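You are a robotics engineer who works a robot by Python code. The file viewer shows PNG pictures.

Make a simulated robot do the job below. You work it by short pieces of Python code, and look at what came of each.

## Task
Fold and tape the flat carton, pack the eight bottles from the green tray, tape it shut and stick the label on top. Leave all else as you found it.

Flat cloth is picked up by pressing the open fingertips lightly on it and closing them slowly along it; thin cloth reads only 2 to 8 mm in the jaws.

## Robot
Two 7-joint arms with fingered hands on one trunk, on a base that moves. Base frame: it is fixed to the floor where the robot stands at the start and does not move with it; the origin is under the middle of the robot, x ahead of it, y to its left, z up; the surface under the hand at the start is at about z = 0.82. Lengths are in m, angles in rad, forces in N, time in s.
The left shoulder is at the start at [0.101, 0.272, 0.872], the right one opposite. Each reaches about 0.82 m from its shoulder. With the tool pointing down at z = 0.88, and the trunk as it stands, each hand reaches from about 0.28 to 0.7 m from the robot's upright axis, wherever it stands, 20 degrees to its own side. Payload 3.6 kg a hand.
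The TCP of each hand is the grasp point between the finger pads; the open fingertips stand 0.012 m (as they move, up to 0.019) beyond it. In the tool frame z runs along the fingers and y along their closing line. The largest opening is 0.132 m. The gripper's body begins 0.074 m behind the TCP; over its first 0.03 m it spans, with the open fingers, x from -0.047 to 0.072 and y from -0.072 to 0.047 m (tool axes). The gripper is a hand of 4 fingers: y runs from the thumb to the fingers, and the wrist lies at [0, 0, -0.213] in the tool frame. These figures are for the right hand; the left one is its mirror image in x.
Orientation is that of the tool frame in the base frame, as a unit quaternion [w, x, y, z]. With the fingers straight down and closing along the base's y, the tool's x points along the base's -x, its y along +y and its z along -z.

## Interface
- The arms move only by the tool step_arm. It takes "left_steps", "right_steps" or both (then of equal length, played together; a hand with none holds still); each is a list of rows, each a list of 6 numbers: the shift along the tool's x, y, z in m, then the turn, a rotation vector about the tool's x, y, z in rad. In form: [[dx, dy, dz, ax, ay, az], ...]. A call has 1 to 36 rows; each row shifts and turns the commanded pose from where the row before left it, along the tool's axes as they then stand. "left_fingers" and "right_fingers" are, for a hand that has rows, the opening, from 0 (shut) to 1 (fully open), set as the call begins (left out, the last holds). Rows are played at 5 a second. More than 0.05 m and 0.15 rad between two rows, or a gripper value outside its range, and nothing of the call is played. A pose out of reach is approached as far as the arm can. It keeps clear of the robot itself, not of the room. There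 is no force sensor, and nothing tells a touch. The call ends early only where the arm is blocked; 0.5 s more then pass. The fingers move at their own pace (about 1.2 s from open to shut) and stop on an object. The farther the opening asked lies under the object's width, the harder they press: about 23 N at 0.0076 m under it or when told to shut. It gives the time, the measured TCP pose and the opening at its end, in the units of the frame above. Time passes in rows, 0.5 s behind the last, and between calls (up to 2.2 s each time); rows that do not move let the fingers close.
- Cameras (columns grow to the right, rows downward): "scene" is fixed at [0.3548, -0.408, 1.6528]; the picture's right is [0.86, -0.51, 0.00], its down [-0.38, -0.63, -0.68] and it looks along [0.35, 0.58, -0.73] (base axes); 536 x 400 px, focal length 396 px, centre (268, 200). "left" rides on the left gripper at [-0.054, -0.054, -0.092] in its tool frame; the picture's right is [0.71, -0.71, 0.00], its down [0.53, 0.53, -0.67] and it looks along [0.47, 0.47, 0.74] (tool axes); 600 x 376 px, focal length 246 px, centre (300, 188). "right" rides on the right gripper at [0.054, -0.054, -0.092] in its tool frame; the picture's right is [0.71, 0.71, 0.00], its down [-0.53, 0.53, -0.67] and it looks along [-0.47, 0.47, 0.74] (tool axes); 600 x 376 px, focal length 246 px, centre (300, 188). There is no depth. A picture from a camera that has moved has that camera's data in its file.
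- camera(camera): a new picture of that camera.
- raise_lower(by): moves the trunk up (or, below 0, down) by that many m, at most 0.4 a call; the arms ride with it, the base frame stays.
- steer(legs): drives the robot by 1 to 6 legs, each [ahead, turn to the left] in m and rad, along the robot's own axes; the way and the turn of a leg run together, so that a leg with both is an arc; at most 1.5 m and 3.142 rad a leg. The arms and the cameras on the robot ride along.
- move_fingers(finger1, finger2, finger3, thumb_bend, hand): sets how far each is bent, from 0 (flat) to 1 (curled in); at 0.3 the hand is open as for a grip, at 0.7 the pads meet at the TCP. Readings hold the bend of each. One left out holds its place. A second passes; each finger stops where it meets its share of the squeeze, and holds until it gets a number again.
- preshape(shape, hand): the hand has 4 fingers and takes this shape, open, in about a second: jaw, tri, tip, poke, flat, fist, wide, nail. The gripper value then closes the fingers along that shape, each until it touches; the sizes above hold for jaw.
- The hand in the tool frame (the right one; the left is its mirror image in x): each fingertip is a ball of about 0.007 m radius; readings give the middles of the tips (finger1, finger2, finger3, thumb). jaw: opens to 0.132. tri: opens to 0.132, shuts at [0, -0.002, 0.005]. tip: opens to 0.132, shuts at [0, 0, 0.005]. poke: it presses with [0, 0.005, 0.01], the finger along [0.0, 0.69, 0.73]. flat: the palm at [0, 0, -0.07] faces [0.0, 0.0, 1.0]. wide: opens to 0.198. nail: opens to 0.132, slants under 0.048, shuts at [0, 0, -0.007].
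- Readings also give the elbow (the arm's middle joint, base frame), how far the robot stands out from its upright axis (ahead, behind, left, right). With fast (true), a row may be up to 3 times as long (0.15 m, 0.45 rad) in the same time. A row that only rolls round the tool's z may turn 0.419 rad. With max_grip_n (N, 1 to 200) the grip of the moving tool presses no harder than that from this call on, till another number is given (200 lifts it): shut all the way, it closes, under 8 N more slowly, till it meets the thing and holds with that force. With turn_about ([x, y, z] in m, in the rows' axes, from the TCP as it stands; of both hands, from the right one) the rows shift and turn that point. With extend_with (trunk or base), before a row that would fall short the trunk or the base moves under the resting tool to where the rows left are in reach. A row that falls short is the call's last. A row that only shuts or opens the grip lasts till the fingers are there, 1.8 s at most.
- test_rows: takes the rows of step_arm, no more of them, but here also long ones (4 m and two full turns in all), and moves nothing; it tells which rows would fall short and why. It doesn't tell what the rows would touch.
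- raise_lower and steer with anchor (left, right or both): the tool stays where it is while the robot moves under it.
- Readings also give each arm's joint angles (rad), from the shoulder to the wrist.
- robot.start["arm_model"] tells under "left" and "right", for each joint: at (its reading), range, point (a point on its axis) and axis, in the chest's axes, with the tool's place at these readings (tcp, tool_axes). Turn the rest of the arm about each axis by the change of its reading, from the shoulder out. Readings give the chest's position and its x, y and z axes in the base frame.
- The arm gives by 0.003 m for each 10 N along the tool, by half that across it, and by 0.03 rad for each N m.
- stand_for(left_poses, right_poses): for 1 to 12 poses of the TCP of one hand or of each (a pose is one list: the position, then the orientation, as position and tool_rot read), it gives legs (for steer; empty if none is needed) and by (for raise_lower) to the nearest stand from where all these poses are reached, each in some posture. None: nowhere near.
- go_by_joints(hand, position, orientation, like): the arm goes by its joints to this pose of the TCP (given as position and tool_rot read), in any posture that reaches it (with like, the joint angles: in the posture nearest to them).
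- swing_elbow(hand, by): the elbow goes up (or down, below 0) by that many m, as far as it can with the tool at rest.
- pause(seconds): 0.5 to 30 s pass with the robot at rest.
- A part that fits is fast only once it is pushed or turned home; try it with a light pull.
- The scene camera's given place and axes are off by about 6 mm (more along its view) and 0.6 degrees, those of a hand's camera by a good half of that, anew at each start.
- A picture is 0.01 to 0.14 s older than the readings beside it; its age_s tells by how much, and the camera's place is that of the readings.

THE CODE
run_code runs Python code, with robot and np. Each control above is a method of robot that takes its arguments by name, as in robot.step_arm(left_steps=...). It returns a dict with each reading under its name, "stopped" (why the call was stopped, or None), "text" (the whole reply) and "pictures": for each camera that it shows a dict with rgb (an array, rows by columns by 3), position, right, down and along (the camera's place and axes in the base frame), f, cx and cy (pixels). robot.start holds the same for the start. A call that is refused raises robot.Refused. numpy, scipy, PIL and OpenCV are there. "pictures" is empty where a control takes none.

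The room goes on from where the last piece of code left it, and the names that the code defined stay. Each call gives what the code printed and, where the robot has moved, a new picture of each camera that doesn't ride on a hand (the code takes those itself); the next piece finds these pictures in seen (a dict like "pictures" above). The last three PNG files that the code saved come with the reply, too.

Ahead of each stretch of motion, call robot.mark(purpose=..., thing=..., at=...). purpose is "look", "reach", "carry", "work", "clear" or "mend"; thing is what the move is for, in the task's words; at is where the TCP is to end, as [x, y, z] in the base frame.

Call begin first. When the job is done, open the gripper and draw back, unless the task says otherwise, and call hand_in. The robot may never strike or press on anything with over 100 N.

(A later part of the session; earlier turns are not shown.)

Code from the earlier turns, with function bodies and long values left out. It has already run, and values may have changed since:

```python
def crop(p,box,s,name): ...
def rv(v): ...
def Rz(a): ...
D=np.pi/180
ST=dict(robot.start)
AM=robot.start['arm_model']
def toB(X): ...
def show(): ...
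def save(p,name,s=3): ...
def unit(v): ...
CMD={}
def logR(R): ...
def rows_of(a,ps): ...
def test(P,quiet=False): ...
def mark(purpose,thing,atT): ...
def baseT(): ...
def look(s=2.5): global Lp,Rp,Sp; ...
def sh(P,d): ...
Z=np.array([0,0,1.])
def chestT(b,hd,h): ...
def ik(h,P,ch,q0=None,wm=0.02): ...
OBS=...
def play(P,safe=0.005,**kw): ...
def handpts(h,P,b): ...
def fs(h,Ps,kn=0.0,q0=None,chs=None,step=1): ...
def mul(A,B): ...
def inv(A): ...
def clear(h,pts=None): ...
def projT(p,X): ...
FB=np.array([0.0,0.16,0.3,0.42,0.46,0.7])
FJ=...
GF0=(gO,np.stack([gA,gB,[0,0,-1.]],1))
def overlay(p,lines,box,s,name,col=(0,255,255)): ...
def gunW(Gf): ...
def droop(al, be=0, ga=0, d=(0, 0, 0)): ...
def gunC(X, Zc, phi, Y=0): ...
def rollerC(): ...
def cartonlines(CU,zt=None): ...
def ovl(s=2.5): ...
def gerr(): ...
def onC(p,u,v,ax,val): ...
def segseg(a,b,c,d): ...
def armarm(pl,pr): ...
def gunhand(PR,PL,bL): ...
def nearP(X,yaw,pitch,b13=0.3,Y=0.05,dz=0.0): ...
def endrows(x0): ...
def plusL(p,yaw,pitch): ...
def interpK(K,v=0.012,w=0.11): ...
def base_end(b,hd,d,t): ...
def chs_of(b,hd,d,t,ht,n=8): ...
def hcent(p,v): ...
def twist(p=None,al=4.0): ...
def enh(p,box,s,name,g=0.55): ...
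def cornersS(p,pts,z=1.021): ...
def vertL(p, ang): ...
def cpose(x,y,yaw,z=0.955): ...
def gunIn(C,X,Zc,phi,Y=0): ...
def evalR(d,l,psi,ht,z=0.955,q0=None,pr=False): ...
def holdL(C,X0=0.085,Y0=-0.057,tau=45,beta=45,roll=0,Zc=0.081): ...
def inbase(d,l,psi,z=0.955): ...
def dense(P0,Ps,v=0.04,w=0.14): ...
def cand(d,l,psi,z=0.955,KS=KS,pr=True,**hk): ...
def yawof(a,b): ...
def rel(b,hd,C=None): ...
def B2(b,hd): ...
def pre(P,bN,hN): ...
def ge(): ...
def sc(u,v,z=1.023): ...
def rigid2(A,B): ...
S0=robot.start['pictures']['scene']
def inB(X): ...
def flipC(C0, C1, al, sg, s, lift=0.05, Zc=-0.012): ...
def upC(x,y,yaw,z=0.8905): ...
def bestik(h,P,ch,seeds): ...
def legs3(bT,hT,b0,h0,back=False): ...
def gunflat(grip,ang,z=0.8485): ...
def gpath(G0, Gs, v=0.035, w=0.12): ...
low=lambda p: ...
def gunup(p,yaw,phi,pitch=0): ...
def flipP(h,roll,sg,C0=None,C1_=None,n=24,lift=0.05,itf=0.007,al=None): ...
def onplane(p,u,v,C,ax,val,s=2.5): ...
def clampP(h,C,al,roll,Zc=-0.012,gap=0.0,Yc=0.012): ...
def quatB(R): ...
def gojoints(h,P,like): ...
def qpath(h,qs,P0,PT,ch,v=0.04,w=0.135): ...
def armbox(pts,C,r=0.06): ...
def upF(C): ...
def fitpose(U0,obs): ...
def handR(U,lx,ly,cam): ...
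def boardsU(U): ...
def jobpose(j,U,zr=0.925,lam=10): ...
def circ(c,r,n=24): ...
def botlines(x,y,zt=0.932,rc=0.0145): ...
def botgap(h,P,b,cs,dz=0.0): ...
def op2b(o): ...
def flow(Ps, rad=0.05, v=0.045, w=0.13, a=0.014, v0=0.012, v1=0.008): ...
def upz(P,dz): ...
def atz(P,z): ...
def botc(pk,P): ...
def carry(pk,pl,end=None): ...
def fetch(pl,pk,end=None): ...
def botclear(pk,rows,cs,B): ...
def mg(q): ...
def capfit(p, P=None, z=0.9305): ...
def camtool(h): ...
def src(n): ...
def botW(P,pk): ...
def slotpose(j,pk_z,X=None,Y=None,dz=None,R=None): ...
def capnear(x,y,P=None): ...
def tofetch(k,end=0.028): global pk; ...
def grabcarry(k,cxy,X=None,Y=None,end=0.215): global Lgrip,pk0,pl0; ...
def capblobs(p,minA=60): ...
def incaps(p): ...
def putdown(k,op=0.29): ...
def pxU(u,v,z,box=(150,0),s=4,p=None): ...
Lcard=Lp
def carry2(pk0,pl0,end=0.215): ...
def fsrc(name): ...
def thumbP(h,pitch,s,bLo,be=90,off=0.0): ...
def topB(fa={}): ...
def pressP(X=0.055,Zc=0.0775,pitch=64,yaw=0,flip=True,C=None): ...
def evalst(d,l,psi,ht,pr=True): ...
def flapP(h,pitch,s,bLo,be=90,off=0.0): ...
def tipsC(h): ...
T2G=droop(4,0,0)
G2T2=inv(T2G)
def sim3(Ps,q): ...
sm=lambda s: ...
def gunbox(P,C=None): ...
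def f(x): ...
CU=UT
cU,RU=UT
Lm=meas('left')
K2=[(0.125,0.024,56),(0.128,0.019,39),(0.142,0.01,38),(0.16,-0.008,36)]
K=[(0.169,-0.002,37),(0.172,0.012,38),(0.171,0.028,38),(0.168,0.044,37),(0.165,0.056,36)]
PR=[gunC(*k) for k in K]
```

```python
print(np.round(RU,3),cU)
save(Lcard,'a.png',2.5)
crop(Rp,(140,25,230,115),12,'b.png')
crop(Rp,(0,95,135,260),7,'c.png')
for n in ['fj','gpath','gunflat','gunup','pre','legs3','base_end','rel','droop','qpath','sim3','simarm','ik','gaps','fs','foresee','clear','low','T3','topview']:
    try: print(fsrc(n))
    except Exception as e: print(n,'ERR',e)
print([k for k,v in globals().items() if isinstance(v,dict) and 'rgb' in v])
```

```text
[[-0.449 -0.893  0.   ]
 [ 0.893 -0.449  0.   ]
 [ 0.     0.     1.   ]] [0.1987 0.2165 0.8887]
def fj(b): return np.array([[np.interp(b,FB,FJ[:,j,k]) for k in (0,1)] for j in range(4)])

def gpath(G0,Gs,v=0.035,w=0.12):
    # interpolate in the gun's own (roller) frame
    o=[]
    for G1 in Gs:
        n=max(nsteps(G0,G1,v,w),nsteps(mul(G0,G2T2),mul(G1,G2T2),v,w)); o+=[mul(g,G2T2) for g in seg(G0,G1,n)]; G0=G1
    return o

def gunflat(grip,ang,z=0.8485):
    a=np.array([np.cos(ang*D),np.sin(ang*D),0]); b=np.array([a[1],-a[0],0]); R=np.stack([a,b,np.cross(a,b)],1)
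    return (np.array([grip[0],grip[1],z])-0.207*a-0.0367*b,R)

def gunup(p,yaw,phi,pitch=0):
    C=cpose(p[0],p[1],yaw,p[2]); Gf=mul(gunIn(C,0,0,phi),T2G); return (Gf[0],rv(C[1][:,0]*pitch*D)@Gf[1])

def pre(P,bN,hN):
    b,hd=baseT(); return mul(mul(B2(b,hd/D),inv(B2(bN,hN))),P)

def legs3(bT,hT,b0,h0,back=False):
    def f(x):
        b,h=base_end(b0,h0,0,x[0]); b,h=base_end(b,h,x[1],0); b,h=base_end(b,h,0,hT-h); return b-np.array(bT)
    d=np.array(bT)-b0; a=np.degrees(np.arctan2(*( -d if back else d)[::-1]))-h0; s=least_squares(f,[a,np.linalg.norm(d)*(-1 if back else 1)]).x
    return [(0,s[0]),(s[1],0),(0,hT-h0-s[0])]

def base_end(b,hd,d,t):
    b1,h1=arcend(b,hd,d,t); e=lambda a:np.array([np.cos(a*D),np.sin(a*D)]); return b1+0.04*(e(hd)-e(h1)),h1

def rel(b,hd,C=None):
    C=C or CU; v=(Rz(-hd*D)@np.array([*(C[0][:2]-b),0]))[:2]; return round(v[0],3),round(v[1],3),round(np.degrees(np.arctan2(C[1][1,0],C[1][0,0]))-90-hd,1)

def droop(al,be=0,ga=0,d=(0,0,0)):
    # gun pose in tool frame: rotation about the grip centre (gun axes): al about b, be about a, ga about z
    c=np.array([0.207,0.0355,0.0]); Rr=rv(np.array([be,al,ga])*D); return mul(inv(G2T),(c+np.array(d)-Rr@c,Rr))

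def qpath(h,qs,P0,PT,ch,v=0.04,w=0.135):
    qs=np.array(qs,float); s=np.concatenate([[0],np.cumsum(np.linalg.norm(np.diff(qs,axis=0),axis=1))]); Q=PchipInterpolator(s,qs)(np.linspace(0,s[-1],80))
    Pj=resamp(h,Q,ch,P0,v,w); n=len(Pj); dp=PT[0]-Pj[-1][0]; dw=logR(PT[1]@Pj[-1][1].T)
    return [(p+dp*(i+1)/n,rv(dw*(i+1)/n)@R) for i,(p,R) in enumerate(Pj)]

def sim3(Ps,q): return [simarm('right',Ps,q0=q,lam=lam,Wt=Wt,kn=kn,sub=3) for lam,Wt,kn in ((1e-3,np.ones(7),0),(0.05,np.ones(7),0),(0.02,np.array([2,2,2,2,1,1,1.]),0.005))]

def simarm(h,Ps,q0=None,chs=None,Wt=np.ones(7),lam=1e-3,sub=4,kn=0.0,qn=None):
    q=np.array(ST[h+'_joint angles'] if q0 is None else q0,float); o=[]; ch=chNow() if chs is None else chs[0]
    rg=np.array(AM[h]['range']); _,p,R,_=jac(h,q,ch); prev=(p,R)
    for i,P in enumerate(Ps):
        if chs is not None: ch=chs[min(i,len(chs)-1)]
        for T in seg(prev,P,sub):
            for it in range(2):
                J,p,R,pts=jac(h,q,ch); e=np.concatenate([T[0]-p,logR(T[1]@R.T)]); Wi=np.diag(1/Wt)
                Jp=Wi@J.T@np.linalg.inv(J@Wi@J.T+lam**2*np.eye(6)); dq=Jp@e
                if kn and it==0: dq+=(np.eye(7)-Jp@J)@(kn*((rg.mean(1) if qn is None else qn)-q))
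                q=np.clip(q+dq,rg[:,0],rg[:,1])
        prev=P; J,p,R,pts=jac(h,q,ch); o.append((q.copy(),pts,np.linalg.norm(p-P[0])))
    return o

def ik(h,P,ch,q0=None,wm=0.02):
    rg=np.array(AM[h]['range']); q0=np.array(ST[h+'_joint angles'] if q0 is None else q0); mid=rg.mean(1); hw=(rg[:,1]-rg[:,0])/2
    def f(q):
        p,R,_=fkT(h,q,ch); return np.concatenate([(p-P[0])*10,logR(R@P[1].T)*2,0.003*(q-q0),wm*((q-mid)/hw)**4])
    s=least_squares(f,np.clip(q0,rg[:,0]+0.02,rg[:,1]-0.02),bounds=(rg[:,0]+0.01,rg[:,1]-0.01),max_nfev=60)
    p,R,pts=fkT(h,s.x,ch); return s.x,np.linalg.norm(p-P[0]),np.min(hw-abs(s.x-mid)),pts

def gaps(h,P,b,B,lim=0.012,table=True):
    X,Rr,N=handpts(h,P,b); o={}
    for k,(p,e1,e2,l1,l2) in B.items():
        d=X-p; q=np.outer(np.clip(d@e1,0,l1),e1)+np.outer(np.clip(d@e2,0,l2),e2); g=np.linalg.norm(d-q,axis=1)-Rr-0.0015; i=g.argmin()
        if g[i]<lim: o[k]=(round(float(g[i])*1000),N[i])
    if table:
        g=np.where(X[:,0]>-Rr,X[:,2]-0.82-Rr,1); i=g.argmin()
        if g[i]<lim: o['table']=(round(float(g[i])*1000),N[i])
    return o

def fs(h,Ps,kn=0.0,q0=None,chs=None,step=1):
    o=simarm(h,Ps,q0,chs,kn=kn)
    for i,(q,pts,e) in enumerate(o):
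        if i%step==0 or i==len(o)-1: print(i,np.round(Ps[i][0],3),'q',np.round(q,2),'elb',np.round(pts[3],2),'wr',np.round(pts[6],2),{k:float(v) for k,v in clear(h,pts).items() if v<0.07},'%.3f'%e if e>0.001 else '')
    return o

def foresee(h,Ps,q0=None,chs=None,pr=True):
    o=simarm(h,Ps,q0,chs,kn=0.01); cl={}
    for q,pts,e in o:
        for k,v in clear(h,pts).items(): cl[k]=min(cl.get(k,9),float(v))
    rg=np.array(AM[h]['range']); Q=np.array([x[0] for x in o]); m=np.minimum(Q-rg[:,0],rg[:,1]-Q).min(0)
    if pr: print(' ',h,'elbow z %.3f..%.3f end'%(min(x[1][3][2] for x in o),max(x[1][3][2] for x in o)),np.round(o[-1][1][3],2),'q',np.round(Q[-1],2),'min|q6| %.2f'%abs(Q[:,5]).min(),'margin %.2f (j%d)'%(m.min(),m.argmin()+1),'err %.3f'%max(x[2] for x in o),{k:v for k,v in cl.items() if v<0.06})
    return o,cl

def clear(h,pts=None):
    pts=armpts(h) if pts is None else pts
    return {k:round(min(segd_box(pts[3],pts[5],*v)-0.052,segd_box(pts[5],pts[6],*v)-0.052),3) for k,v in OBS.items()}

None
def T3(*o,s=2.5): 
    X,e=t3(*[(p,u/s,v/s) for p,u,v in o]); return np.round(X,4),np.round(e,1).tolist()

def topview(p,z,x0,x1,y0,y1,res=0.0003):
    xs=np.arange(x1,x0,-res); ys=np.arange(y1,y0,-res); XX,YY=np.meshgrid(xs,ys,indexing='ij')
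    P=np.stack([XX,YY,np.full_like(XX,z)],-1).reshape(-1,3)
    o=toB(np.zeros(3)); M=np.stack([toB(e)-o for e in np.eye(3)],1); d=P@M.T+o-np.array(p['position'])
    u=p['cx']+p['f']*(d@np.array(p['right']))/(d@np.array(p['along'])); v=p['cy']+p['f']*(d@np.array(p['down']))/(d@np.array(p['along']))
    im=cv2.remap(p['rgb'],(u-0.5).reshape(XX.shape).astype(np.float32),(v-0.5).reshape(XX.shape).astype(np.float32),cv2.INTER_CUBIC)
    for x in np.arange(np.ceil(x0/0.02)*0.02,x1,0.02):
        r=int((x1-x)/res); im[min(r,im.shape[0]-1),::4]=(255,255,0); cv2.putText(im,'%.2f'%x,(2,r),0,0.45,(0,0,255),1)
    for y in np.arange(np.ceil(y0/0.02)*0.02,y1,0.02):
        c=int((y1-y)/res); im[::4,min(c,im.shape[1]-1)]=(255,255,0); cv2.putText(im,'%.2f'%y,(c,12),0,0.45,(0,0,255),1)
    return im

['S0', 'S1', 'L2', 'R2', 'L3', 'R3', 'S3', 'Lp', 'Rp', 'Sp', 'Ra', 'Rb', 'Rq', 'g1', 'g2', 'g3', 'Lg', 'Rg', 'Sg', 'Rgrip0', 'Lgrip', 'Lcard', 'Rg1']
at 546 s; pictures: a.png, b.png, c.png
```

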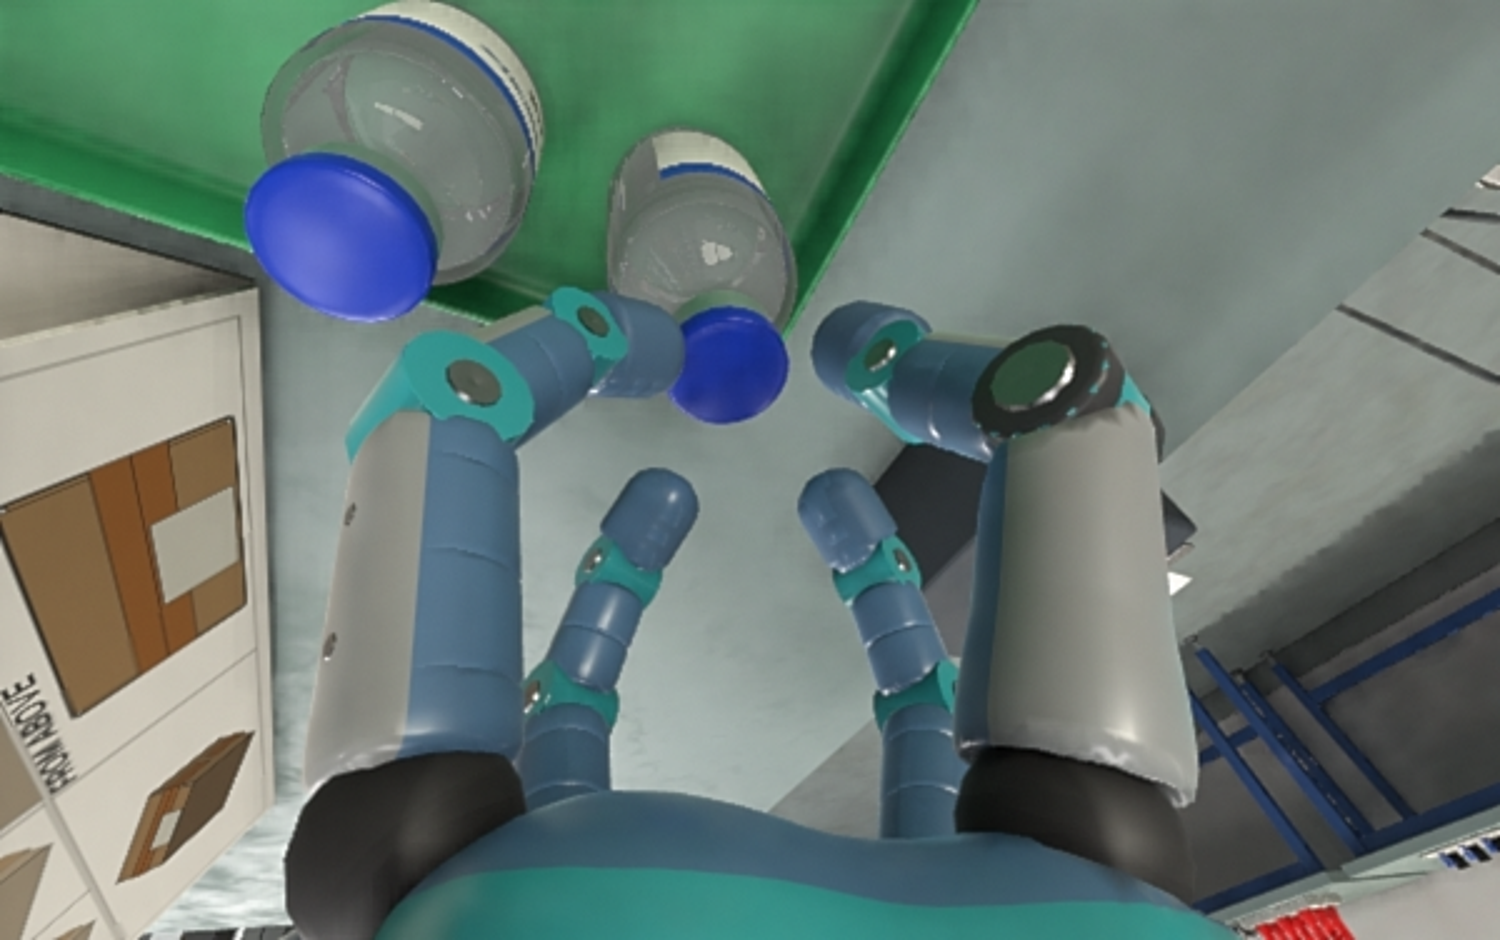

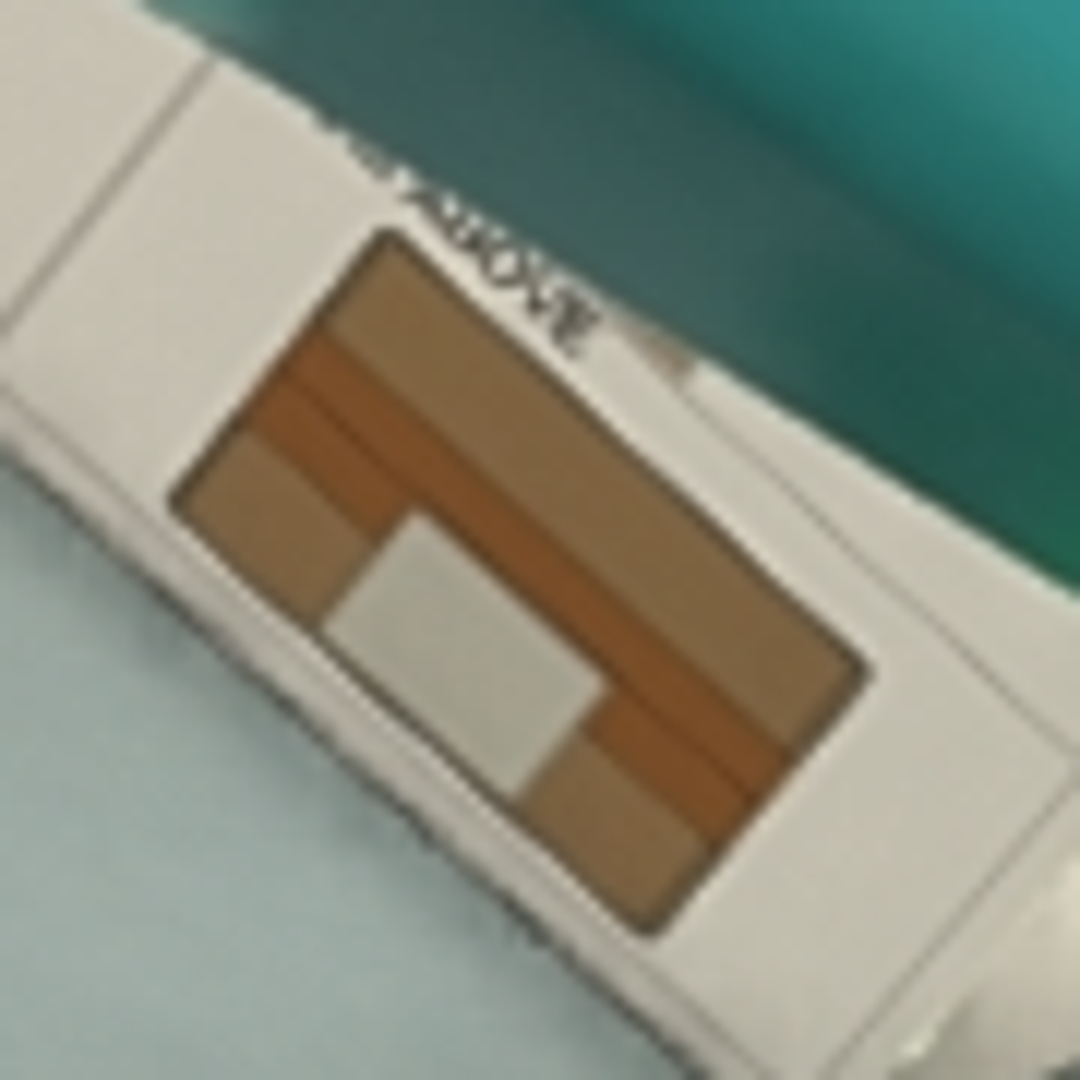

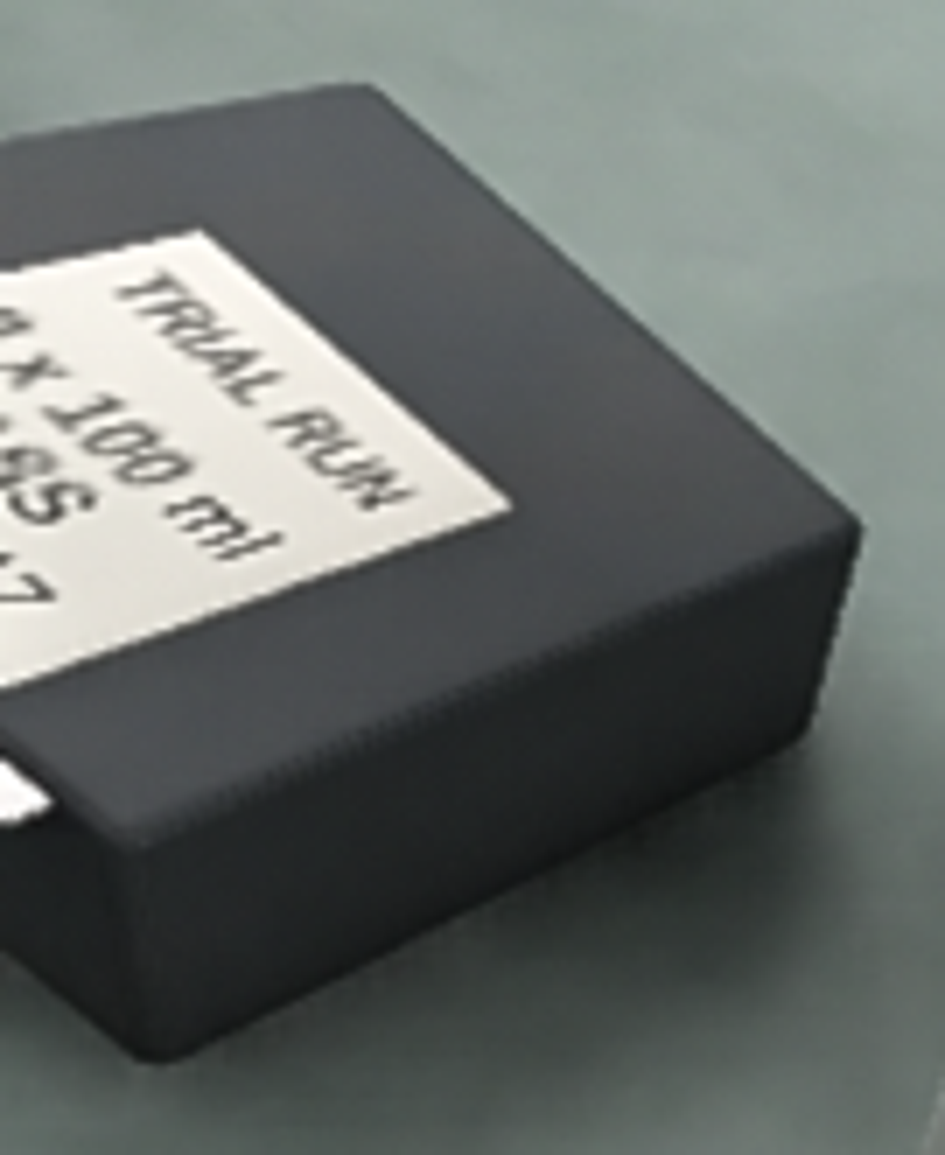

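```python
crop(S0,(70,140,165,220),12,'a.png')
LB=np.array([0.05,0.667,0.893])
ims=[]
for k in ['S1','L2','R2','L3','R3','Ra','Rb','Rq','g1','g2','g3','Lg','Rg','Rgrip0','Lgrip','Lcard','Rg1']:
    p=globals()[k]; d=(toB(LB)-np.array(p['position'])); uv=projT(p,LB)
    print(k,np.round(uv),round(float(d@np.array(p['along'])),3))
print(OBS); print(FB); print(np.round(FJ,4).tolist())
print(np.round(GF0[0],4),np.round(GF0[1],3)); print(AM['left']['range'])
```

```text
S1 [ 99. 182.] 1.079
L2 [379. 150.] 0.487
R2 [528. 126.] 0.498
L3 [ 1989. -2094.] -0.03
R3 [1081. -175.] 0.224
Ra [314. 438.] 0.427
Rb [299. 433.] 0.431
Rq [316. 439.] 0.424
g1 [527. 126.] 0.499
g2 [325. 415.] 0.449
g3 [284. 255.] 0.626
Lg [-625. 2420.] -0.034
Rg [441. 301.] 0.629
Rgrip0 [497. 424.] 0.489
Lgrip [489. 237.] 0.344
Lcard [447. 242.] 0.319
Rg1 [600. 414.] 0.397
{'stand': ([0.027, 0.608, 0.82], [0.167, 0.72, 0.895]), 'bottles': ([0.293, 0.482, 0.82], [0.567, 0.613, 0.933]), 'tray': ([0.265, 0.46, 0.82], [0.6, 0.64, 0.85]), 'card': ([0.44, 0.67, 0.82], [0.7, 0.95, 1.09]), 'table': ([0, -1, 0.78], [0.7, 1.3, 0.82])}
[0.   0.16 0.3  0.42 0.46 0.7 ]
[[[0.034, -0.087], [0.07, -0.052], [0.091, -0.032], [0.1056, -0.018]], [[0.034, -0.087], [0.062, -0.0455], [0.0775, -0.02], [0.087, -0.003]], [[0.034, -0.087], [0.058, -0.043], [0.067, -0.015], [0.073, 0.005]], [[0.034, -0.087], [0.059, -0.043], [0.056, -0.015], [0.053, 0.005]], [[0.034, -0.087], [0.057, -0.041], [0.052, -0.012], [0.046, 0.005]], [[0.034, -0.087], [0.036, -0.038], [0.022, -0.012], [0.008, 0.0045]]]
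[0.5442 0.364  0.8485] [[ 0.194 -0.981  0.   ]
 [-0.981 -0.194  0.   ]
 [ 0.    -0.    -1.   ]]
[[-1.15192, 2.96706], [-0.40143, 2.56563], [-2.56563, 2.56563], [0.03491, 2.51327], [-2.86234, 2.86234], [-2.00713, 2.00713], [-3.00197, 3.00197]]
at 546 s; pictures: a.png
```

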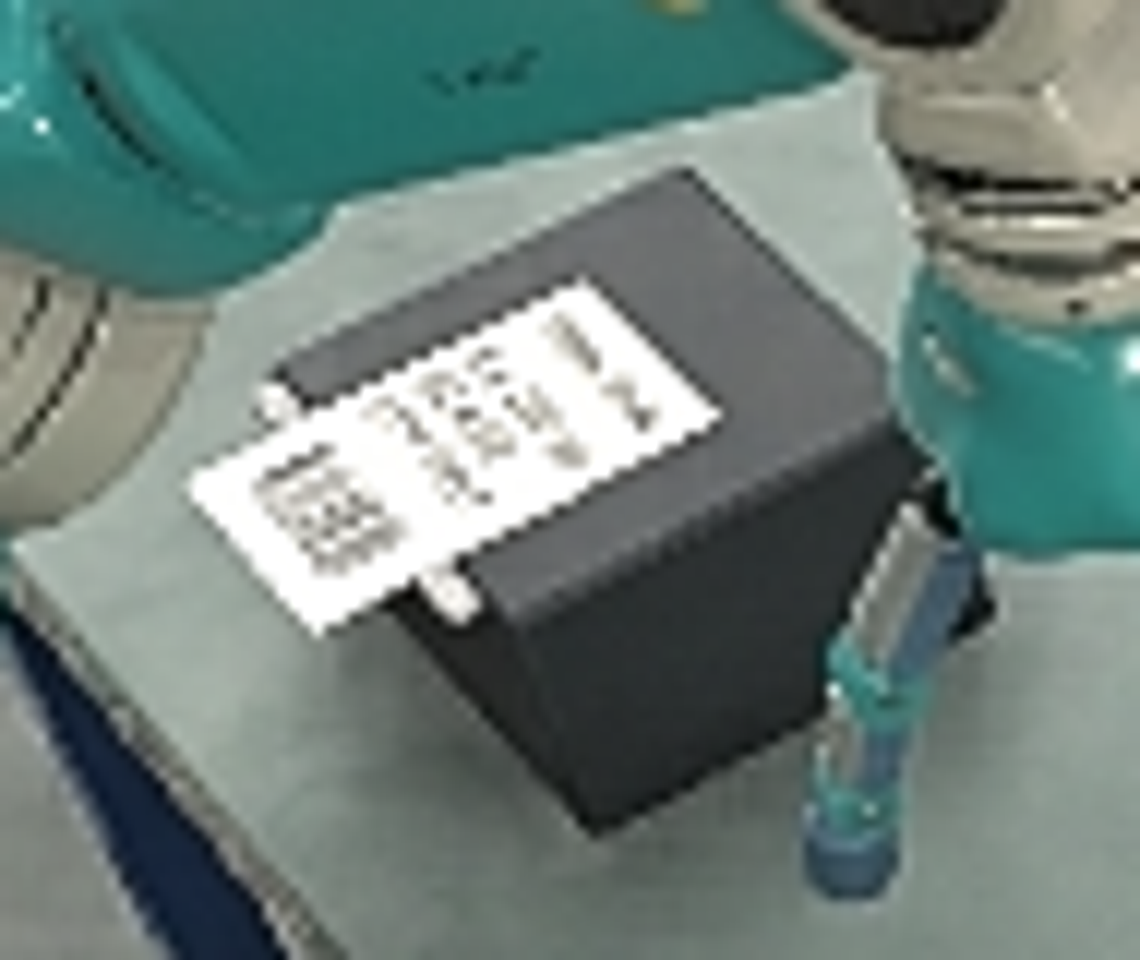

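```python
show(); print({k:v for k,v in ST.items() if 'stand' in k or 'out' in k or 'base' in k})
import io,contextlib
hits=[]
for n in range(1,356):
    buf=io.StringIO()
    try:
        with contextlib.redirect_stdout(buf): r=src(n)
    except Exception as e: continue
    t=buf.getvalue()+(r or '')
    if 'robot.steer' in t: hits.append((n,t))
for n,t in hits[-9:]:
    print('-----',n); print(t[:900])
```

```text
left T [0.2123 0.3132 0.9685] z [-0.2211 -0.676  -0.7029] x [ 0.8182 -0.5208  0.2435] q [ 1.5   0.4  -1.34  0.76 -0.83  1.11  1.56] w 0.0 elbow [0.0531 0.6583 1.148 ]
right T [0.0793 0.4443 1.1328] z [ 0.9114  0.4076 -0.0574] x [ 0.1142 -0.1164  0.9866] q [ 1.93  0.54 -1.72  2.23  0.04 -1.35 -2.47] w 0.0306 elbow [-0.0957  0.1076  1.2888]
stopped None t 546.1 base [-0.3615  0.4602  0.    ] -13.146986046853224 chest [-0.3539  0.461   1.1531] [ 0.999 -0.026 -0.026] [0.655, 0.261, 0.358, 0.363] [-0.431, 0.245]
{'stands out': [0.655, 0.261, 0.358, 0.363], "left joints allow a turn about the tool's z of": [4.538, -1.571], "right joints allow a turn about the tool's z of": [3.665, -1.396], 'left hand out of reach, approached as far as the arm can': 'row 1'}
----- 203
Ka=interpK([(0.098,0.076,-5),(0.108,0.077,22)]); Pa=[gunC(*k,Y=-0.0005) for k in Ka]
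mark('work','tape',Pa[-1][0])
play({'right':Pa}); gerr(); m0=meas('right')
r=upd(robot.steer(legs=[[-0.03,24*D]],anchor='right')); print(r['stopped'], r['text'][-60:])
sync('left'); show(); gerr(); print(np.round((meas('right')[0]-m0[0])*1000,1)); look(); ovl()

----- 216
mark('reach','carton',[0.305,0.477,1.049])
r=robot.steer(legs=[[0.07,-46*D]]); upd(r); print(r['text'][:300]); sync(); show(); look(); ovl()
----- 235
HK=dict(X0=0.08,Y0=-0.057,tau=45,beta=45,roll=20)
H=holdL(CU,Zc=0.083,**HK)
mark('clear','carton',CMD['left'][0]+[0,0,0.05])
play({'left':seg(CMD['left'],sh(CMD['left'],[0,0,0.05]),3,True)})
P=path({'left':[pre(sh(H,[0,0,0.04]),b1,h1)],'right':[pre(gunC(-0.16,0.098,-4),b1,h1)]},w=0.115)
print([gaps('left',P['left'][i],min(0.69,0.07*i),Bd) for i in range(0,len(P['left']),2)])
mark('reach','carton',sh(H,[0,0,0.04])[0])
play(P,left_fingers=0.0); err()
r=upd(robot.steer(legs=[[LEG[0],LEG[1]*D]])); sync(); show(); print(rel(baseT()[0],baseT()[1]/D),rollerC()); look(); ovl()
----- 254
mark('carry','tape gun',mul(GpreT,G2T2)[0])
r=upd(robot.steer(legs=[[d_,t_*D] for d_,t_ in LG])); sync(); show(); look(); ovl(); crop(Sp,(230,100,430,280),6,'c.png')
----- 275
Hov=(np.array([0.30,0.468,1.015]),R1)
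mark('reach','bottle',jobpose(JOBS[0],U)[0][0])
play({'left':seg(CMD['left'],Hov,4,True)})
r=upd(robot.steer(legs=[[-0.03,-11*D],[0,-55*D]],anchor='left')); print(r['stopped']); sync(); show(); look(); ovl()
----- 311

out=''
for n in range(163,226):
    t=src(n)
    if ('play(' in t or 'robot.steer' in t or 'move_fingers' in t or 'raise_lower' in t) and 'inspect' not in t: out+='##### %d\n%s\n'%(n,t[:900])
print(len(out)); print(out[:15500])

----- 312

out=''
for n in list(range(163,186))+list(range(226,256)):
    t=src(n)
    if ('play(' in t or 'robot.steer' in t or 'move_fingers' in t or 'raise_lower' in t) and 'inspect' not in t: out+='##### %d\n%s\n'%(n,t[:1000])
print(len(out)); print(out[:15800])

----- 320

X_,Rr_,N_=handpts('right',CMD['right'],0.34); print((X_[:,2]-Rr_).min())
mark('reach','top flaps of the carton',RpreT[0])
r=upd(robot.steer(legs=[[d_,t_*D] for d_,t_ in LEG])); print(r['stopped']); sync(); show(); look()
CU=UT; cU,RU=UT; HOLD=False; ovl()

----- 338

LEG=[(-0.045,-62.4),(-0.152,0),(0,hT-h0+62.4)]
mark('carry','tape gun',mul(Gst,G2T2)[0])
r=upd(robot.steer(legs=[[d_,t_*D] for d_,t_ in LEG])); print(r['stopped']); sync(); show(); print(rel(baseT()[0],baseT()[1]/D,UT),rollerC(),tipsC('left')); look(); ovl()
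at 546 s; pictures: none, as the robot has not moved
```

```python
b0,h0=baseT(); b0=np.array(b0[:2]); h0=h0/D
LG=[(0.16,0),(0,43)]
b,hd=b0,h0
for d_,t_ in LG: b,hd=base_end(b,hd,d_,t_)
bN,hN=b,hd; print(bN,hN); chN=chestT(bN,hN,0.305)
def labP(p,head,pitch,roll=0):
    d=np.array([np.cos(head*D),np.sin(head*D),0]); z=np.cos(pitch*D)*d-np.sin(pitch*D)*Z; y=-(np.sin(pitch*D)*d+np.cos(pitch*D)*Z)
    R=np.stack([np.cross(y,z),y,z],1)@Rz(roll*D); return (np.array(p,float)-0.005*z,R)   # p = middle between the two tips
headX=np.degrees(np.arctan2(-RU[1,0],-RU[0,0])); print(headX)
Ppick=labP([0.040,0.667,0.893],0,0)
Pplace=labP(cU+RU@np.array([0.038,0.030,0.087]),headX,42)
def best(h,P,ch,seeds):
    out=[]
    for s in seeds:
        q,e,m,pts=ik(h,P,ch,np.array(s,float),wm=0.03)
        if e<0.002: out.append((round(m,2),np.round(q,2).tolist(),np.round(pts[3],2).tolist(),{k:v for k,v in clear(h,pts).items() if v<0.05}))
    return out
seeds=[[1.6,0.55,-1.5,1.5,-1.7,0.8,0.5],[0.5,0.6,-1,2.0,-1,-0.8,0],[0.3,0.5,-0.5,2.2,0,-0.5,-1],[1,1,-1.5,2,1,1,-2],[0,0.8,-1,2,-2,1,1]]
for nm,P in (('pick',Ppick),('pre',sh(Ppick,[-0.06,0,0])),('place',Pplace)):
    print(nm)
    for o in best('left',P,chN,seeds): print('  ',o)
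T2Gs=droop(9.0,1.5,-3.5,(0,-0.001,-0.0005)); PH=mul(GF0,inv(T2Gs)); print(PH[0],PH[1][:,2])
for dz in (0,0.1,0.2): print(best('right',sh(PH,[0,0,dz]),chN,[[1.5,0.8,-1.85,0.9,2.0,-1.16,-1.65]]))
print(fsrc('chestT'),fsrc('chk'),fsrc('armpts'))
```

```text
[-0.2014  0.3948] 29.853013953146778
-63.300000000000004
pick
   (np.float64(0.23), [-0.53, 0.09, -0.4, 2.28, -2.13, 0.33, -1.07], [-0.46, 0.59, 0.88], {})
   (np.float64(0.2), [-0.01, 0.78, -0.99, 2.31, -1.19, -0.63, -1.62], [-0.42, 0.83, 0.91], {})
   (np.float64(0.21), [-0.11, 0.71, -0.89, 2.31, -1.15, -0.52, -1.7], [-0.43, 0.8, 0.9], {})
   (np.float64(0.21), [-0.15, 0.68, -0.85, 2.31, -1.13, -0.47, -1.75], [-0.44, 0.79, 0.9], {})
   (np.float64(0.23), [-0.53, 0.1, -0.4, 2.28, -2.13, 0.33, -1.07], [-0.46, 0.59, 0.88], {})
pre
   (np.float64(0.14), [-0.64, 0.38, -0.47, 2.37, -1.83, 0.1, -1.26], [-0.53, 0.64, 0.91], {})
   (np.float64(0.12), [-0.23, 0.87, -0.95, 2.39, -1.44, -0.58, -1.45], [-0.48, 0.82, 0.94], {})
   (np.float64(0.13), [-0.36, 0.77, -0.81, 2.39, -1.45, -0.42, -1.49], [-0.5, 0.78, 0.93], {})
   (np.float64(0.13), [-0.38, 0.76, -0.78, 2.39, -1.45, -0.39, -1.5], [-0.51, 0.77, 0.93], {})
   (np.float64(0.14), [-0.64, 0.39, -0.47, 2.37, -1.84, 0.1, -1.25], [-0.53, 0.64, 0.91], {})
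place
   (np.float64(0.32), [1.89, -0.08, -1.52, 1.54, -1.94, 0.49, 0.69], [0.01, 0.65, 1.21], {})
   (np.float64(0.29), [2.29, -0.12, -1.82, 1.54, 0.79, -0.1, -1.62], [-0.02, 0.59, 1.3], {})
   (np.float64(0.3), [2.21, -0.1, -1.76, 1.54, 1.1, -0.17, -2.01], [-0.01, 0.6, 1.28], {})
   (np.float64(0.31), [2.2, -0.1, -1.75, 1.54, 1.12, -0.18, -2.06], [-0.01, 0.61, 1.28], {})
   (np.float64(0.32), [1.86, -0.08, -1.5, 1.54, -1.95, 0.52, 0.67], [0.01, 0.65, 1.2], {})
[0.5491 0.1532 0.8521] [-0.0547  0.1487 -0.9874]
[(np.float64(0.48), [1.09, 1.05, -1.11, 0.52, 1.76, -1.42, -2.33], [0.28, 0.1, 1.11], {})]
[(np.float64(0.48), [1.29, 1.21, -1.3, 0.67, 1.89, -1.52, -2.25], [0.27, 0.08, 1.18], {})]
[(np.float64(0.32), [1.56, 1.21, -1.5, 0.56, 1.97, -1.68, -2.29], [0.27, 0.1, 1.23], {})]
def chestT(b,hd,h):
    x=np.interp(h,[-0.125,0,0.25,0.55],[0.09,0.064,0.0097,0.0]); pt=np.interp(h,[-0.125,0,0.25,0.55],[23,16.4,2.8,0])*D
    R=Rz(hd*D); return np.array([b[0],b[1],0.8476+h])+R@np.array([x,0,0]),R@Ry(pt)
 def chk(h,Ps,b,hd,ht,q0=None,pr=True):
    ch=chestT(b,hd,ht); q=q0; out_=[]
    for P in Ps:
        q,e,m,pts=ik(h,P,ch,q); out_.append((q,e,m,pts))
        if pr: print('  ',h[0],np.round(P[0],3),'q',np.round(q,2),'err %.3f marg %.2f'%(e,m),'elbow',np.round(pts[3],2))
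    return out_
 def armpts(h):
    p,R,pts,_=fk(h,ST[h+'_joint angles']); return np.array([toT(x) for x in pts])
at 546 s; pictures: none, as the robot has not moved
```

```python
def pressR(X,Y=0.030,Zc=0.075,tilt=30,roll=45,yaw=0,r=0.028,C=None):
    # two lower fingertips (45 deg pair) have their middle at carton (X,Y,Zc); the hand leans back towards -X
    z=Rz(yaw*D)@np.array([np.sin(tilt*D),0,-np.cos(tilt*D)]); up=unit(Z-z*z[2]); R=np.stack([np.cross(up,z),up,z],1)@Rz(roll*D)
    return mul(C or CU,(np.array([X,Y,Zc])-0.005*z+up*r*0.7071,R))
for ht in (0.305,0.42):
  for leg in ((-0.06,-35),(-0.12,-30),(-0.12,-40),(-0.18,-35)):
    b,hd=base_end(bN,hN,*leg); ch=chestT(b,hd,ht); print('==',ht,leg,np.round(b,3),round(hd,1))
    for nm,P,sd in (('pre',sh(Ppick,[-0.05,0,0.03]),[0,0.78,-1,2.2,-1.2,-0.6,-1.6]),('pick',Ppick,[0,0.78,-1,2.2,-1.2,-0.6,-1.6]),('place',Pplace,seeds[0])):
        print('  ',nm,best('left',P,ch,[sd]))
    for roll in (45,135,-135,-45):
        o=best('right',pressR(-0.038,roll=roll),ch,[[1.2,0.9,-1.3,1.3,1.8,-1.2,-1.5]])
        print('   R',roll,o,np.round((handpts('right',pressR(-0.038,roll=roll),0.58)[0][-3]-cU)@RU,2))
```

```text
== 0.305 (-0.06, -35) [-0.264  0.406] -5.1
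   pre [(np.float64(0.01), [-1.07, 0.3, -0.4, 2.5, -2.25, -0.35, -0.93], [-0.49, 0.75, 1.01], {})]
   pick [(np.float64(0.09), [-0.46, 0.87, -0.85, 2.42, -1.53, -1.08, -1.41], [-0.31, 0.91, 0.96], {})]
   place [(np.float64(0.55), [1.54, 0.44, -1.4, 1.86, -2.31, 0.87, 0.99], [0.12, 0.67, 1.16], {})]
   R 45 [(np.float64(0.58), [1.36, 0.99, -1.2, 1.53, 2.09, -1.43, -0.57], [-0.01, -0.08, 1.17], {})] [-0.07  0.11  0.17]
   R 135 [(np.float64(0.58), [1.36, 0.99, -1.21, 1.53, 2.09, -1.42, 0.99], [-0.01, -0.08, 1.17], {})] [-0.    0.03  0.21]
   R -135 [] [-0.07 -0.05  0.17]
   R -45 [(np.float64(0.54), [1.32, 0.98, -1.13, 1.52, 2.05, -1.46, -2.13], [-0.01, -0.08, 1.16], {})] [-0.14  0.03  0.13]
== 0.305 (-0.12, -30) [-0.321  0.384] -0.1
   pre [(np.float64(0.01), [-0.53, 0.78, -0.6, 2.5, -1.35, -0.79, -1.56], [-0.43, 0.87, 0.95], {})]
   pick [(np.float64(0.17), [-0.33, 0.78, -0.64, 2.34, -1.27, -0.83, -1.52], [-0.38, 0.87, 0.93], {})]
   place [(np.float64(0.79), [1.59, 0.42, -1.45, 1.63, -2.08, 0.67, 0.71], [0.04, 0.66, 1.17], {})]
   R 45 [(np.float64(0.55), [1.37, 0.95, -1.2, 1.35, 2.08, -1.46, -0.62], [-0.01, -0.07, 1.17], {})] [-0.07  0.11  0.17]
   R 135 [(np.float64(0.55), [1.37, 0.95, -1.2, 1.35, 2.09, -1.46, 0.95], [-0.01, -0.07, 1.17], {})] [-0.    0.03  0.21]
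   R -135 [] [-0.07 -0.05  0.17]
   R -45 [(np.float64(0.51), [1.33, 0.94, -1.13, 1.34, 2.04, -1.49, -2.17], [-0.01, -0.07, 1.16], {})] [-0.14  0.03  0.13]
== 0.305 (-0.12, -40) [-0.322  0.402] -10.1
   pre [(np.float64(0.01), [-0.99, 0.14, -0.26, 2.5, -1.99, -0.21, -1.15], [-0.51, 0.72, 0.97], {})]
   pick [(np.float64(0.12), [-0.46, 0.85, -0.7, 2.4, -1.4, -1.05, -1.43], [-0.33, 0.91, 0.96], {})]
   place [(np.float64(0.63), [1.5, 0.57, -1.38, 1.78, -2.23, 0.8, 0.87], [0.09, 0.67, 1.16], {})]
   R 45 [(np.float64(0.45), [1.49, 0.65, -1.27, 0.99, 2.1, -1.56, -0.8], [-0.04, -0.01, 1.17], {})] [-0.07  0.11  0.17]
   R 135 [(np.float64(0.45), [1.49, 0.65, -1.27, 0.99, 2.1, -1.56, 0.77], [-0.04, -0.01, 1.17], {})] [-0.    0.03  0.21]
   R -135 [] [-0.07 -0.05  0.17]
   R -45 [(np.float64(0.42), [1.46, 0.64, -1.19, 0.99, 2.04, -1.59, -2.36], [-0.04, -0.01, 1.16], {})] [-0.14  0.03  0.13]
== 0.305 (-0.18, -35) [-0.38  0.38] -5.1
   pre [(np.float64(0.06), [-0.48, 0.76, -0.49, 2.46, -1.2, -0.8, -1.61], [-0.44, 0.87, 0.94], {})]
   pick [(np.float64(0.23), [-0.27, 0.8, -0.57, 2.28, -1.16, -0.86, -1.52], [-0.37, 0.88, 0.93], {})]
   place [(np.float64(0.91), [1.58, 0.51, -1.46, 1.51, -1.93, 0.6, 0.53], [0.01, 0.66, 1.17], {})]
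   R 45 [(np.float64(0.37), [1.52, 0.54, -1.25, 0.64, 2.07, -1.64, -0.92], [-0.05, 0.03, 1.17], {})] [-0.07  0.11  0.17]
   R 135 [(np.float64(0.37), [1.52, 0.54, -1.25, 0.64, 2.07, -1.64, 0.65], [-0.05, 0.03, 1.17], {})] [-0.    0.03  0.21]
   R -135 [] [-0.07 -0.05  0.17]
   R -45 [(np.float64(0.35), [1.5, 0.53, -1.17, 0.64, 2.0, -1.66, -2.48], [-0.05, 0.03, 1.16], {})] [-0.14  0.03  0.13]
== 0.42 (-0.06, -35) [-0.264  0.406] -5.1
   pre [(np.float64(0.4), [-0.4, 0.86, -1.1, 2.11, -1.73, -1.28, -1.14], [-0.31, 0.91, 1.06], {})]
   pick [(np.float64(0.54), [-0.31, 0.79, -1.03, 1.98, -1.66, -1.2, -1.1], [-0.28, 0.89, 1.04], {})]
   place [(np.float64(0.29), [1.15, 0.32, -1.36, 1.71, -2.57, 0.85, 0.81], [0.09, 0.67, 1.15], {})]
   R 45 [(np.float64(0.68), [1.13, 0.86, -1.2, 1.42, 1.92, -1.33, -0.68], [-0.01, -0.07, 1.21], {})] [-0.07  0.11  0.17]
   R 135 [(np.float64(0.68), [1.14, 0.87, -1.21, 1.42, 1.93, -1.32, 0.88], [-0.01, -0.07, 1.21], {})] [-0.    0.03  0.21]
   R -135 [] [-0.07 -0.05  0.17]
   R -45 [(np.float64(0.63), [1.09, 0.85, -1.12, 1.42, 1.87, -1.37, -2.24], [-0.01, -0.07, 1.2], {})] [-0.14  0.03  0.13]
== 0.42 (-0.12, -30) [-0.321  0.384] -0.1
   pre [(np.float64(0.43), [-0.25, 0.87, -1.0, 2.08, -1.56, -1.1, -1.15], [-0.36, 0.89, 1.06], {})]
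   pick [(np.float64(0.6), [-0.13, 0.79, -0.97, 1.91, -1.52, -1.03, -1.09], [-0.33, 0.87, 1.03], {})]
   place [(np.float64(0.56), [1.27, 0.29, -1.41, 1.47, -2.3, 0.63, 0.59], [0.02, 0.66, 1.18], {})]
   R 45 [(np.float64(0.64), [1.15, 0.82, -1.17, 1.23, 1.93, -1.37, -0.74], [-0.02, -0.05, 1.21], {})] [-0.07  0.11  0.17]
   R 135 [(np.float64(0.65), [1.15, 0.82, -1.18, 1.23, 1.93, -1.36, 0.83], [-0.02, -0.05, 1.21], {})] [-0.    0.03  0.21]
   R -135 [] [-0.07 -0.05  0.17]
   R -45 [(np.float64(0.6), [1.11, 0.8, -1.09, 1.23, 1.87, -1.41, -2.29], [-0.02, -0.05, 1.2], {})] [-0.14  0.03  0.13]
== 0.42 (-0.12, -40) [-0.322  0.402] -10.1
   pre [(np.float64(0.41), [-0.4, 0.85, -0.98, 2.11, -1.63, -1.25, -1.14], [-0.32, 0.9, 1.06], {})]
   pick [(np.float64(0.56), [-0.3, 0.79, -0.91, 1.95, -1.57, -1.17, -1.09], [-0.29, 0.89, 1.04], {})]
   place [(np.float64(0.39), [1.13, 0.43, -1.3, 1.63, -2.47, 0.77, 0.71], [0.06, 0.67, 1.16], {})]
   R 45 [(np.float64(0.53), [1.29, 0.51, -1.22, 0.83, 1.94, -1.47, -0.94], [-0.04, 0.01, 1.21], {})] [-0.07  0.11  0.17]
   R 135 [(np.float64(0.53), [1.29, 0.51, -1.23, 0.83, 1.95, -1.47, 0.63], [-0.04, 0.01, 1.21], {})] [-0.    0.03  0.21]
   R -135 [] [-0.07 -0.05  0.17]
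   R -45 [(np.float64(0.5), [1.26, 0.49, -1.14, 0.83, 1.86, -1.51, -2.5], [-0.05, 0.01, 1.2], {})] [-0.14  0.03  0.13]
== 0.42 (-0.18, -35) [-0.38  0.38] -5.1
   pre [(np.float64(0.47), [-0.24, 0.86, -0.88, 2.05, -1.47, -1.08, -1.15], [-0.37, 0.88, 1.05], {})]
   pick [(np.float64(0.66), [-0.12, 0.79, -0.86, 1.86, -1.45, -1.01, -1.08], [-0.33, 0.87, 1.03], {})]
   place [(np.float64(0.74), [1.31, 0.38, -1.45, 1.35, -2.12, 0.52, 0.47], [-0.01, 0.64, 1.2], {})]
   R 45 [(np.float64(0.22), [1.36, 0.29, -1.09, 0.25, 1.84, -1.59, -1.18], [-0.06, 0.08, 1.22], {})] [-0.07  0.11  0.17]
   R 135 [(np.float64(0.22), [1.36, 0.29, -1.1, 0.25, 1.84, -1.59, 0.39], [-0.06, 0.08, 1.22], {})] [-0.    0.03  0.21]
   R -135 [] [-0.07 -0.05  0.17]
   R -45 [(np.float64(0.23), [1.35, 0.29, -1.04, 0.27, 1.78, -1.59, -2.74], [-0.06, 0.08, 1.22], {})] [-0.14  0.03  0.13]
at 546 s; pictures: none, as the robot has not moved
```

```python
GpreT=sh(GF0,[-0.10,0.07,0.245]); Gpre=pre(GpreT,bN,hN); print(Gpre[0],mul(Gpre,G2T2)[0])
G0=mul(CMD['right'],T2G); GA=mul(gunC(0.16,0.125,30),T2G)
def relP(d,l,z,head,pitch):
    p=b0+(Rz(h0*D)@np.array([d,l,0]))[:2]; return labP([p[0],p[1],z],h0+head,pitch)
Lcar=relP(0.45,0.27,1.03,-5,48)
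Lup=sh(CMD['left'],[0.004,0.012,0.04]); Lout=sh(CMD['left'],[0.0,0.12,0.085])
PLl=flow([CMD['left'],Lup,(Lout[0],Lout[1]@rv(0.2*logR(Lout[1].T@Lcar[1]))),Lcar],rad=0.04,v=0.04,w=0.13,v0=0.008)
oL=fs('left',PLl,step=3)
for Wp in ([gunup((0.15,0.25,1.085),-16,0)],[gunup((0.14,0.24,1.09),-20,-5)]):
    Gs=flow([G0,GA]+Wp+[Gpre],rad=0.05,v=0.032,w=0.125,v0=0.01)
    PRr=[mul(g,G2T2) for g in Gs]; rr=np.array(rows_of(CMD['right'],PRr)); print(len(PRr),np.linalg.norm(rr[:,:3],axis=1).max(),np.linalg.norm(rr[:,3:],axis=1).max())
    oR=fs('right',PRr,step=3)
    n=max(len(PRr),len(PLl)); A=PRr+[PRr[-1]]*(n-len(PRr)); B=PLl+[PLl[-1]]*(n-len(PLl))
    print([gunhand(a,b,0.7)[0] for a,b in zip(A,B)]); print([round(float(low(p)),3) for p in PRr])
    print([round(armarm(oL[min(i,len(oL)-1)][1],oR[min(i,len(oR)-1)][1]),2) for i in range(n)])
    print(test({'right':A,'left':B},True))
```

```text
[0.1374 0.0486 1.0935] [-0.0018 -0.1093  1.0977]
0 [0.215 0.319 0.977] q [ 1.51  0.41 -1.33  0.76 -0.82  1.13  1.56] elb [0.05 0.66 1.15] wr [0.25 0.42 1.09] {} 
3 [0.215 0.402 1.035] q [ 1.6   0.71 -1.37  1.12 -0.92  1.17  1.56] elb [0.06 0.74 1.21] wr [0.24 0.49 1.16] {} 
6 [0.199 0.47  1.045] q [ 1.67  0.94 -1.44  1.49 -1.13  1.13  1.51] elb [0.04 0.81 1.24] wr [0.2  0.54 1.19] {} 
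9 [0.178 0.52  1.042] q [ 1.73  1.12 -1.51  1.83 -1.41  1.08  1.5 ] elb [0.02 0.85 1.27] wr [0.14 0.57 1.19] {} 
12 [0.157 0.571 1.038] q [ 1.76  1.29 -1.58  2.15 -1.76  1.06  1.51] elb [-0.01  0.89  1.28] wr [0.09 0.61 1.18] {} 
15 [0.138 0.616 1.034] q [ 1.73  1.45 -1.63  2.42 -2.13  1.09  1.49] elb [-0.05  0.93  1.27] wr [0.04 0.65 1.15] {} 
16 [0.135 0.622 1.034] q [ 1.72  1.48 -1.64  2.45 -2.19  1.09  1.48] elb [-0.05  0.94  1.27] wr [0.03 0.65 1.15] {} 
29 0.04218239325821327 0.12113261404206216
0 [0.081 0.44  1.152] q [ 1.95  0.58 -1.68  2.24  0.07 -1.31 -2.46] elb [-0.1  0.1  1.3] wr [-0.06  0.38  1.16] {} 
3 [0.107 0.377 1.235] q [ 2.02  0.79 -1.55  2.23  0.29 -1.27 -2.4 ] elb [-0.14  0.05  1.33] wr [-0.05  0.34  1.24] {} 
6 [0.128 0.294 1.269] q [ 2.01  0.88 -1.49  2.18  0.43 -1.43 -2.29] elb [-0.16  0.03  1.33] wr [-0.03  0.3   1.27] {} 
9 [0.138 0.209 1.289] q [ 2.    0.97 -1.43  2.1   0.6  -1.55 -2.2 ] elb [-0.17  0.    1.33] wr [-0.01  0.25  1.3 ] {} 
12 [0.141 0.125 1.277] q [ 1.95  1.07 -1.37  1.99  0.79 -1.59 -2.12] elb [-0.19 -0.02  1.32] wr [0.01 0.2  1.32] {} 
15 [0.132 0.048 1.25 ] q [ 1.88  1.17 -1.33  1.87  0.99 -1.61 -2.05] elb [-0.21 -0.05  1.31] wr [0.02 0.13 1.33] {} 
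18 [ 0.11  -0.018  1.213] q [ 1.81  1.26 -1.29  1.74  1.18 -1.63 -1.98] elb [-0.23 -0.07  1.3 ] wr [0.03 0.06 1.32] {} 
21 [ 0.079 -0.067  1.172] q [ 1.73  1.33 -1.27  1.61  1.39 -1.65 -1.92] elb [-0.25 -0.08  1.28] wr [ 0.03 -0.    1.31] {} 
24 [ 0.041 -0.097  1.133] q [ 1.64  1.4  -1.26  1.5   1.6  -1.68 -1.85] elb [-0.27 -0.1   1.27] wr [ 0.02 -0.06  1.29] {} 
27 [ 0.004 -0.109  1.102] q [ 1.55  1.46 -1.25  1.4   1.82 -1.71 -1.76] elb [-0.29 -0.11  1.25] wr [-0.   -0.11  1.26] {} 
28 [-0.002 -0.109  1.098] q [ 1.53  1.47 -1.25  1.39  1.86 -1.71 -1.74] elb [-0.29 -0.11  1.25] wr [-0.01 -0.12  1.26] {} 
[0.032, 0.036, 0.042, 0.056, 0.095, 0.126, 0.154, 0.18, 0.206, 0.227, 0.25, 0.274, 0.299, 0.325, 0.352, 0.376, 0.393, 0.404, 0.416, 0.427, 0.439, 0.45, 0.462, 0.474, 0.487, 0.499, 0.511, 0.522, 0.526]
[0.949, 0.977, 1.004, 1.018, 1.027, 1.037, 1.046, 1.056, 1.065, 1.07, 1.072, 1.071, 1.07, 1.069, 1.068, 1.067, 1.066, 1.065, 1.064, 1.063, 1.063, 1.062, 1.062, 1.06, 1.06, 1.06, 1.061, 1.061, 1.061]
[np.float64(0.18), np.float64(0.19), np.float64(0.22), np.float64(0.22), np.float64(0.23), np.float64(0.23), np.float64(0.23), np.float64(0.24), np.float64(0.24), np.float64(0.26), np.float64(0.27), np.float64(0.29), np.float64(0.32), np.float64(0.35), np.float64(0.38), np.float64(0.42), np.float64(0.44), np.float64(0.44), np.float64(0.44), np.float64(0.44), np.float64(0.44), np.float64(0.44), np.float64(0.44), np.float64(0.44), np.float64(0.44), np.float64(0.44), np.float64(0.44), np.float64(0.44), np.float64(0.44)]
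True
29 0.04217271896449003 0.1213820367583823
0 [0.081 0.44  1.152] q [ 1.95  0.58 -1.68  2.24  0.07 -1.31 -2.46] elb [-0.1  0.1  1.3] wr [-0.06  0.38  1.16] {} 
3 [0.103 0.376 1.235] q [ 2.01  0.79 -1.55  2.24  0.28 -1.28 -2.39] elb [-0.14  0.05  1.33] wr [-0.05  0.33  1.24] {} 
6 [0.117 0.292 1.267] q [ 2.    0.9  -1.48  2.23  0.41 -1.46 -2.26] elb [-0.16  0.02  1.33] wr [-0.04  0.29  1.27] {} 
9 [0.12  0.206 1.289] q [ 1.99  1.   -1.42  2.18  0.56 -1.6  -2.15] elb [-0.18 -0.    1.33] wr [-0.03  0.25  1.3 ] {} 
12 [0.123 0.124 1.28 ] q [ 1.94  1.1  -1.35  2.07  0.76 -1.64 -2.06] elb [-0.2  -0.03  1.32] wr [-0.01  0.2   1.32] {} 
15 [0.117 0.048 1.252] q [ 1.87  1.2  -1.3   1.94  0.96 -1.65 -1.99] elb [-0.22 -0.05  1.31] wr [0.01 0.13 1.33] {} 
18 [ 0.099 -0.017  1.215] q [ 1.8   1.28 -1.27  1.8   1.16 -1.65 -1.94] elb [-0.24 -0.07  1.29] wr [0.02 0.07 1.32] {} 
21 [ 0.071 -0.065  1.174] q [ 1.71  1.36 -1.25  1.66  1.37 -1.66 -1.88] elb [-0.26 -0.09  1.28] wr [ 0.02 -0.    1.31] {} 
24 [ 0.038 -0.096  1.134] q [ 1.62  1.41 -1.24  1.52  1.59 -1.68 -1.82] elb [-0.27 -0.1   1.27] wr [ 0.01 -0.06  1.29] {} 
27 [ 0.004 -0.109  1.102] q [ 1.53  1.46 -1.23  1.41  1.81 -1.71 -1.75] elb [-0.29 -0.11  1.25] wr [-0.   -0.11  1.26] {} 
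28 [-0.002 -0.109  1.098] q [ 1.52  1.47 -1.23  1.39  1.85 -1.72 -1.74] elb [-0.29 -0.11  1.25] wr [-0.01 -0.12  1.26] {} 
[0.032, 0.036, 0.043, 0.058, 0.096, 0.126, 0.154, 0.181, 0.206, 0.229, 0.251, 0.275, 0.3, 0.326, 0.353, 0.376, 0.394, 0.405, 0.416, 0.427, 0.439, 0.45, 0.462, 0.474, 0.487, 0.499, 0.511, 0.522, 0.526]
[0.949, 0.977, 1.004, 1.017, 1.026, 1.035, 1.044, 1.054, 1.063, 1.071, 1.076, 1.076, 1.075, 1.074, 1.072, 1.071, 1.07, 1.068, 1.067, 1.066, 1.065, 1.064, 1.062, 1.061, 1.06, 1.06, 1.061, 1.061, 1.061]
[np.float64(0.18), np.float64(0.19), np.float64(0.22), np.float64(0.23), np.float64(0.23), np.float64(0.24), np.float64(0.24), np.float64(0.25), np.float64(0.25), np.float64(0.27), np.float64(0.28), np.float64(0.3), np.float64(0.32), np.float64(0.35), np.float64(0.38), np.float64(0.41), np.float64(0.44), np.float64(0.44), np.float64(0.44), np.float64(0.44), np.float64(0.44), np.float64(0.44), np.float64(0.44), np.float64(0.44), np.float64(0.44), np.float64(0.44), np.float64(0.44), np.float64(0.44), np.float64(0.44)]
True
at 546 s; pictures: scene
```

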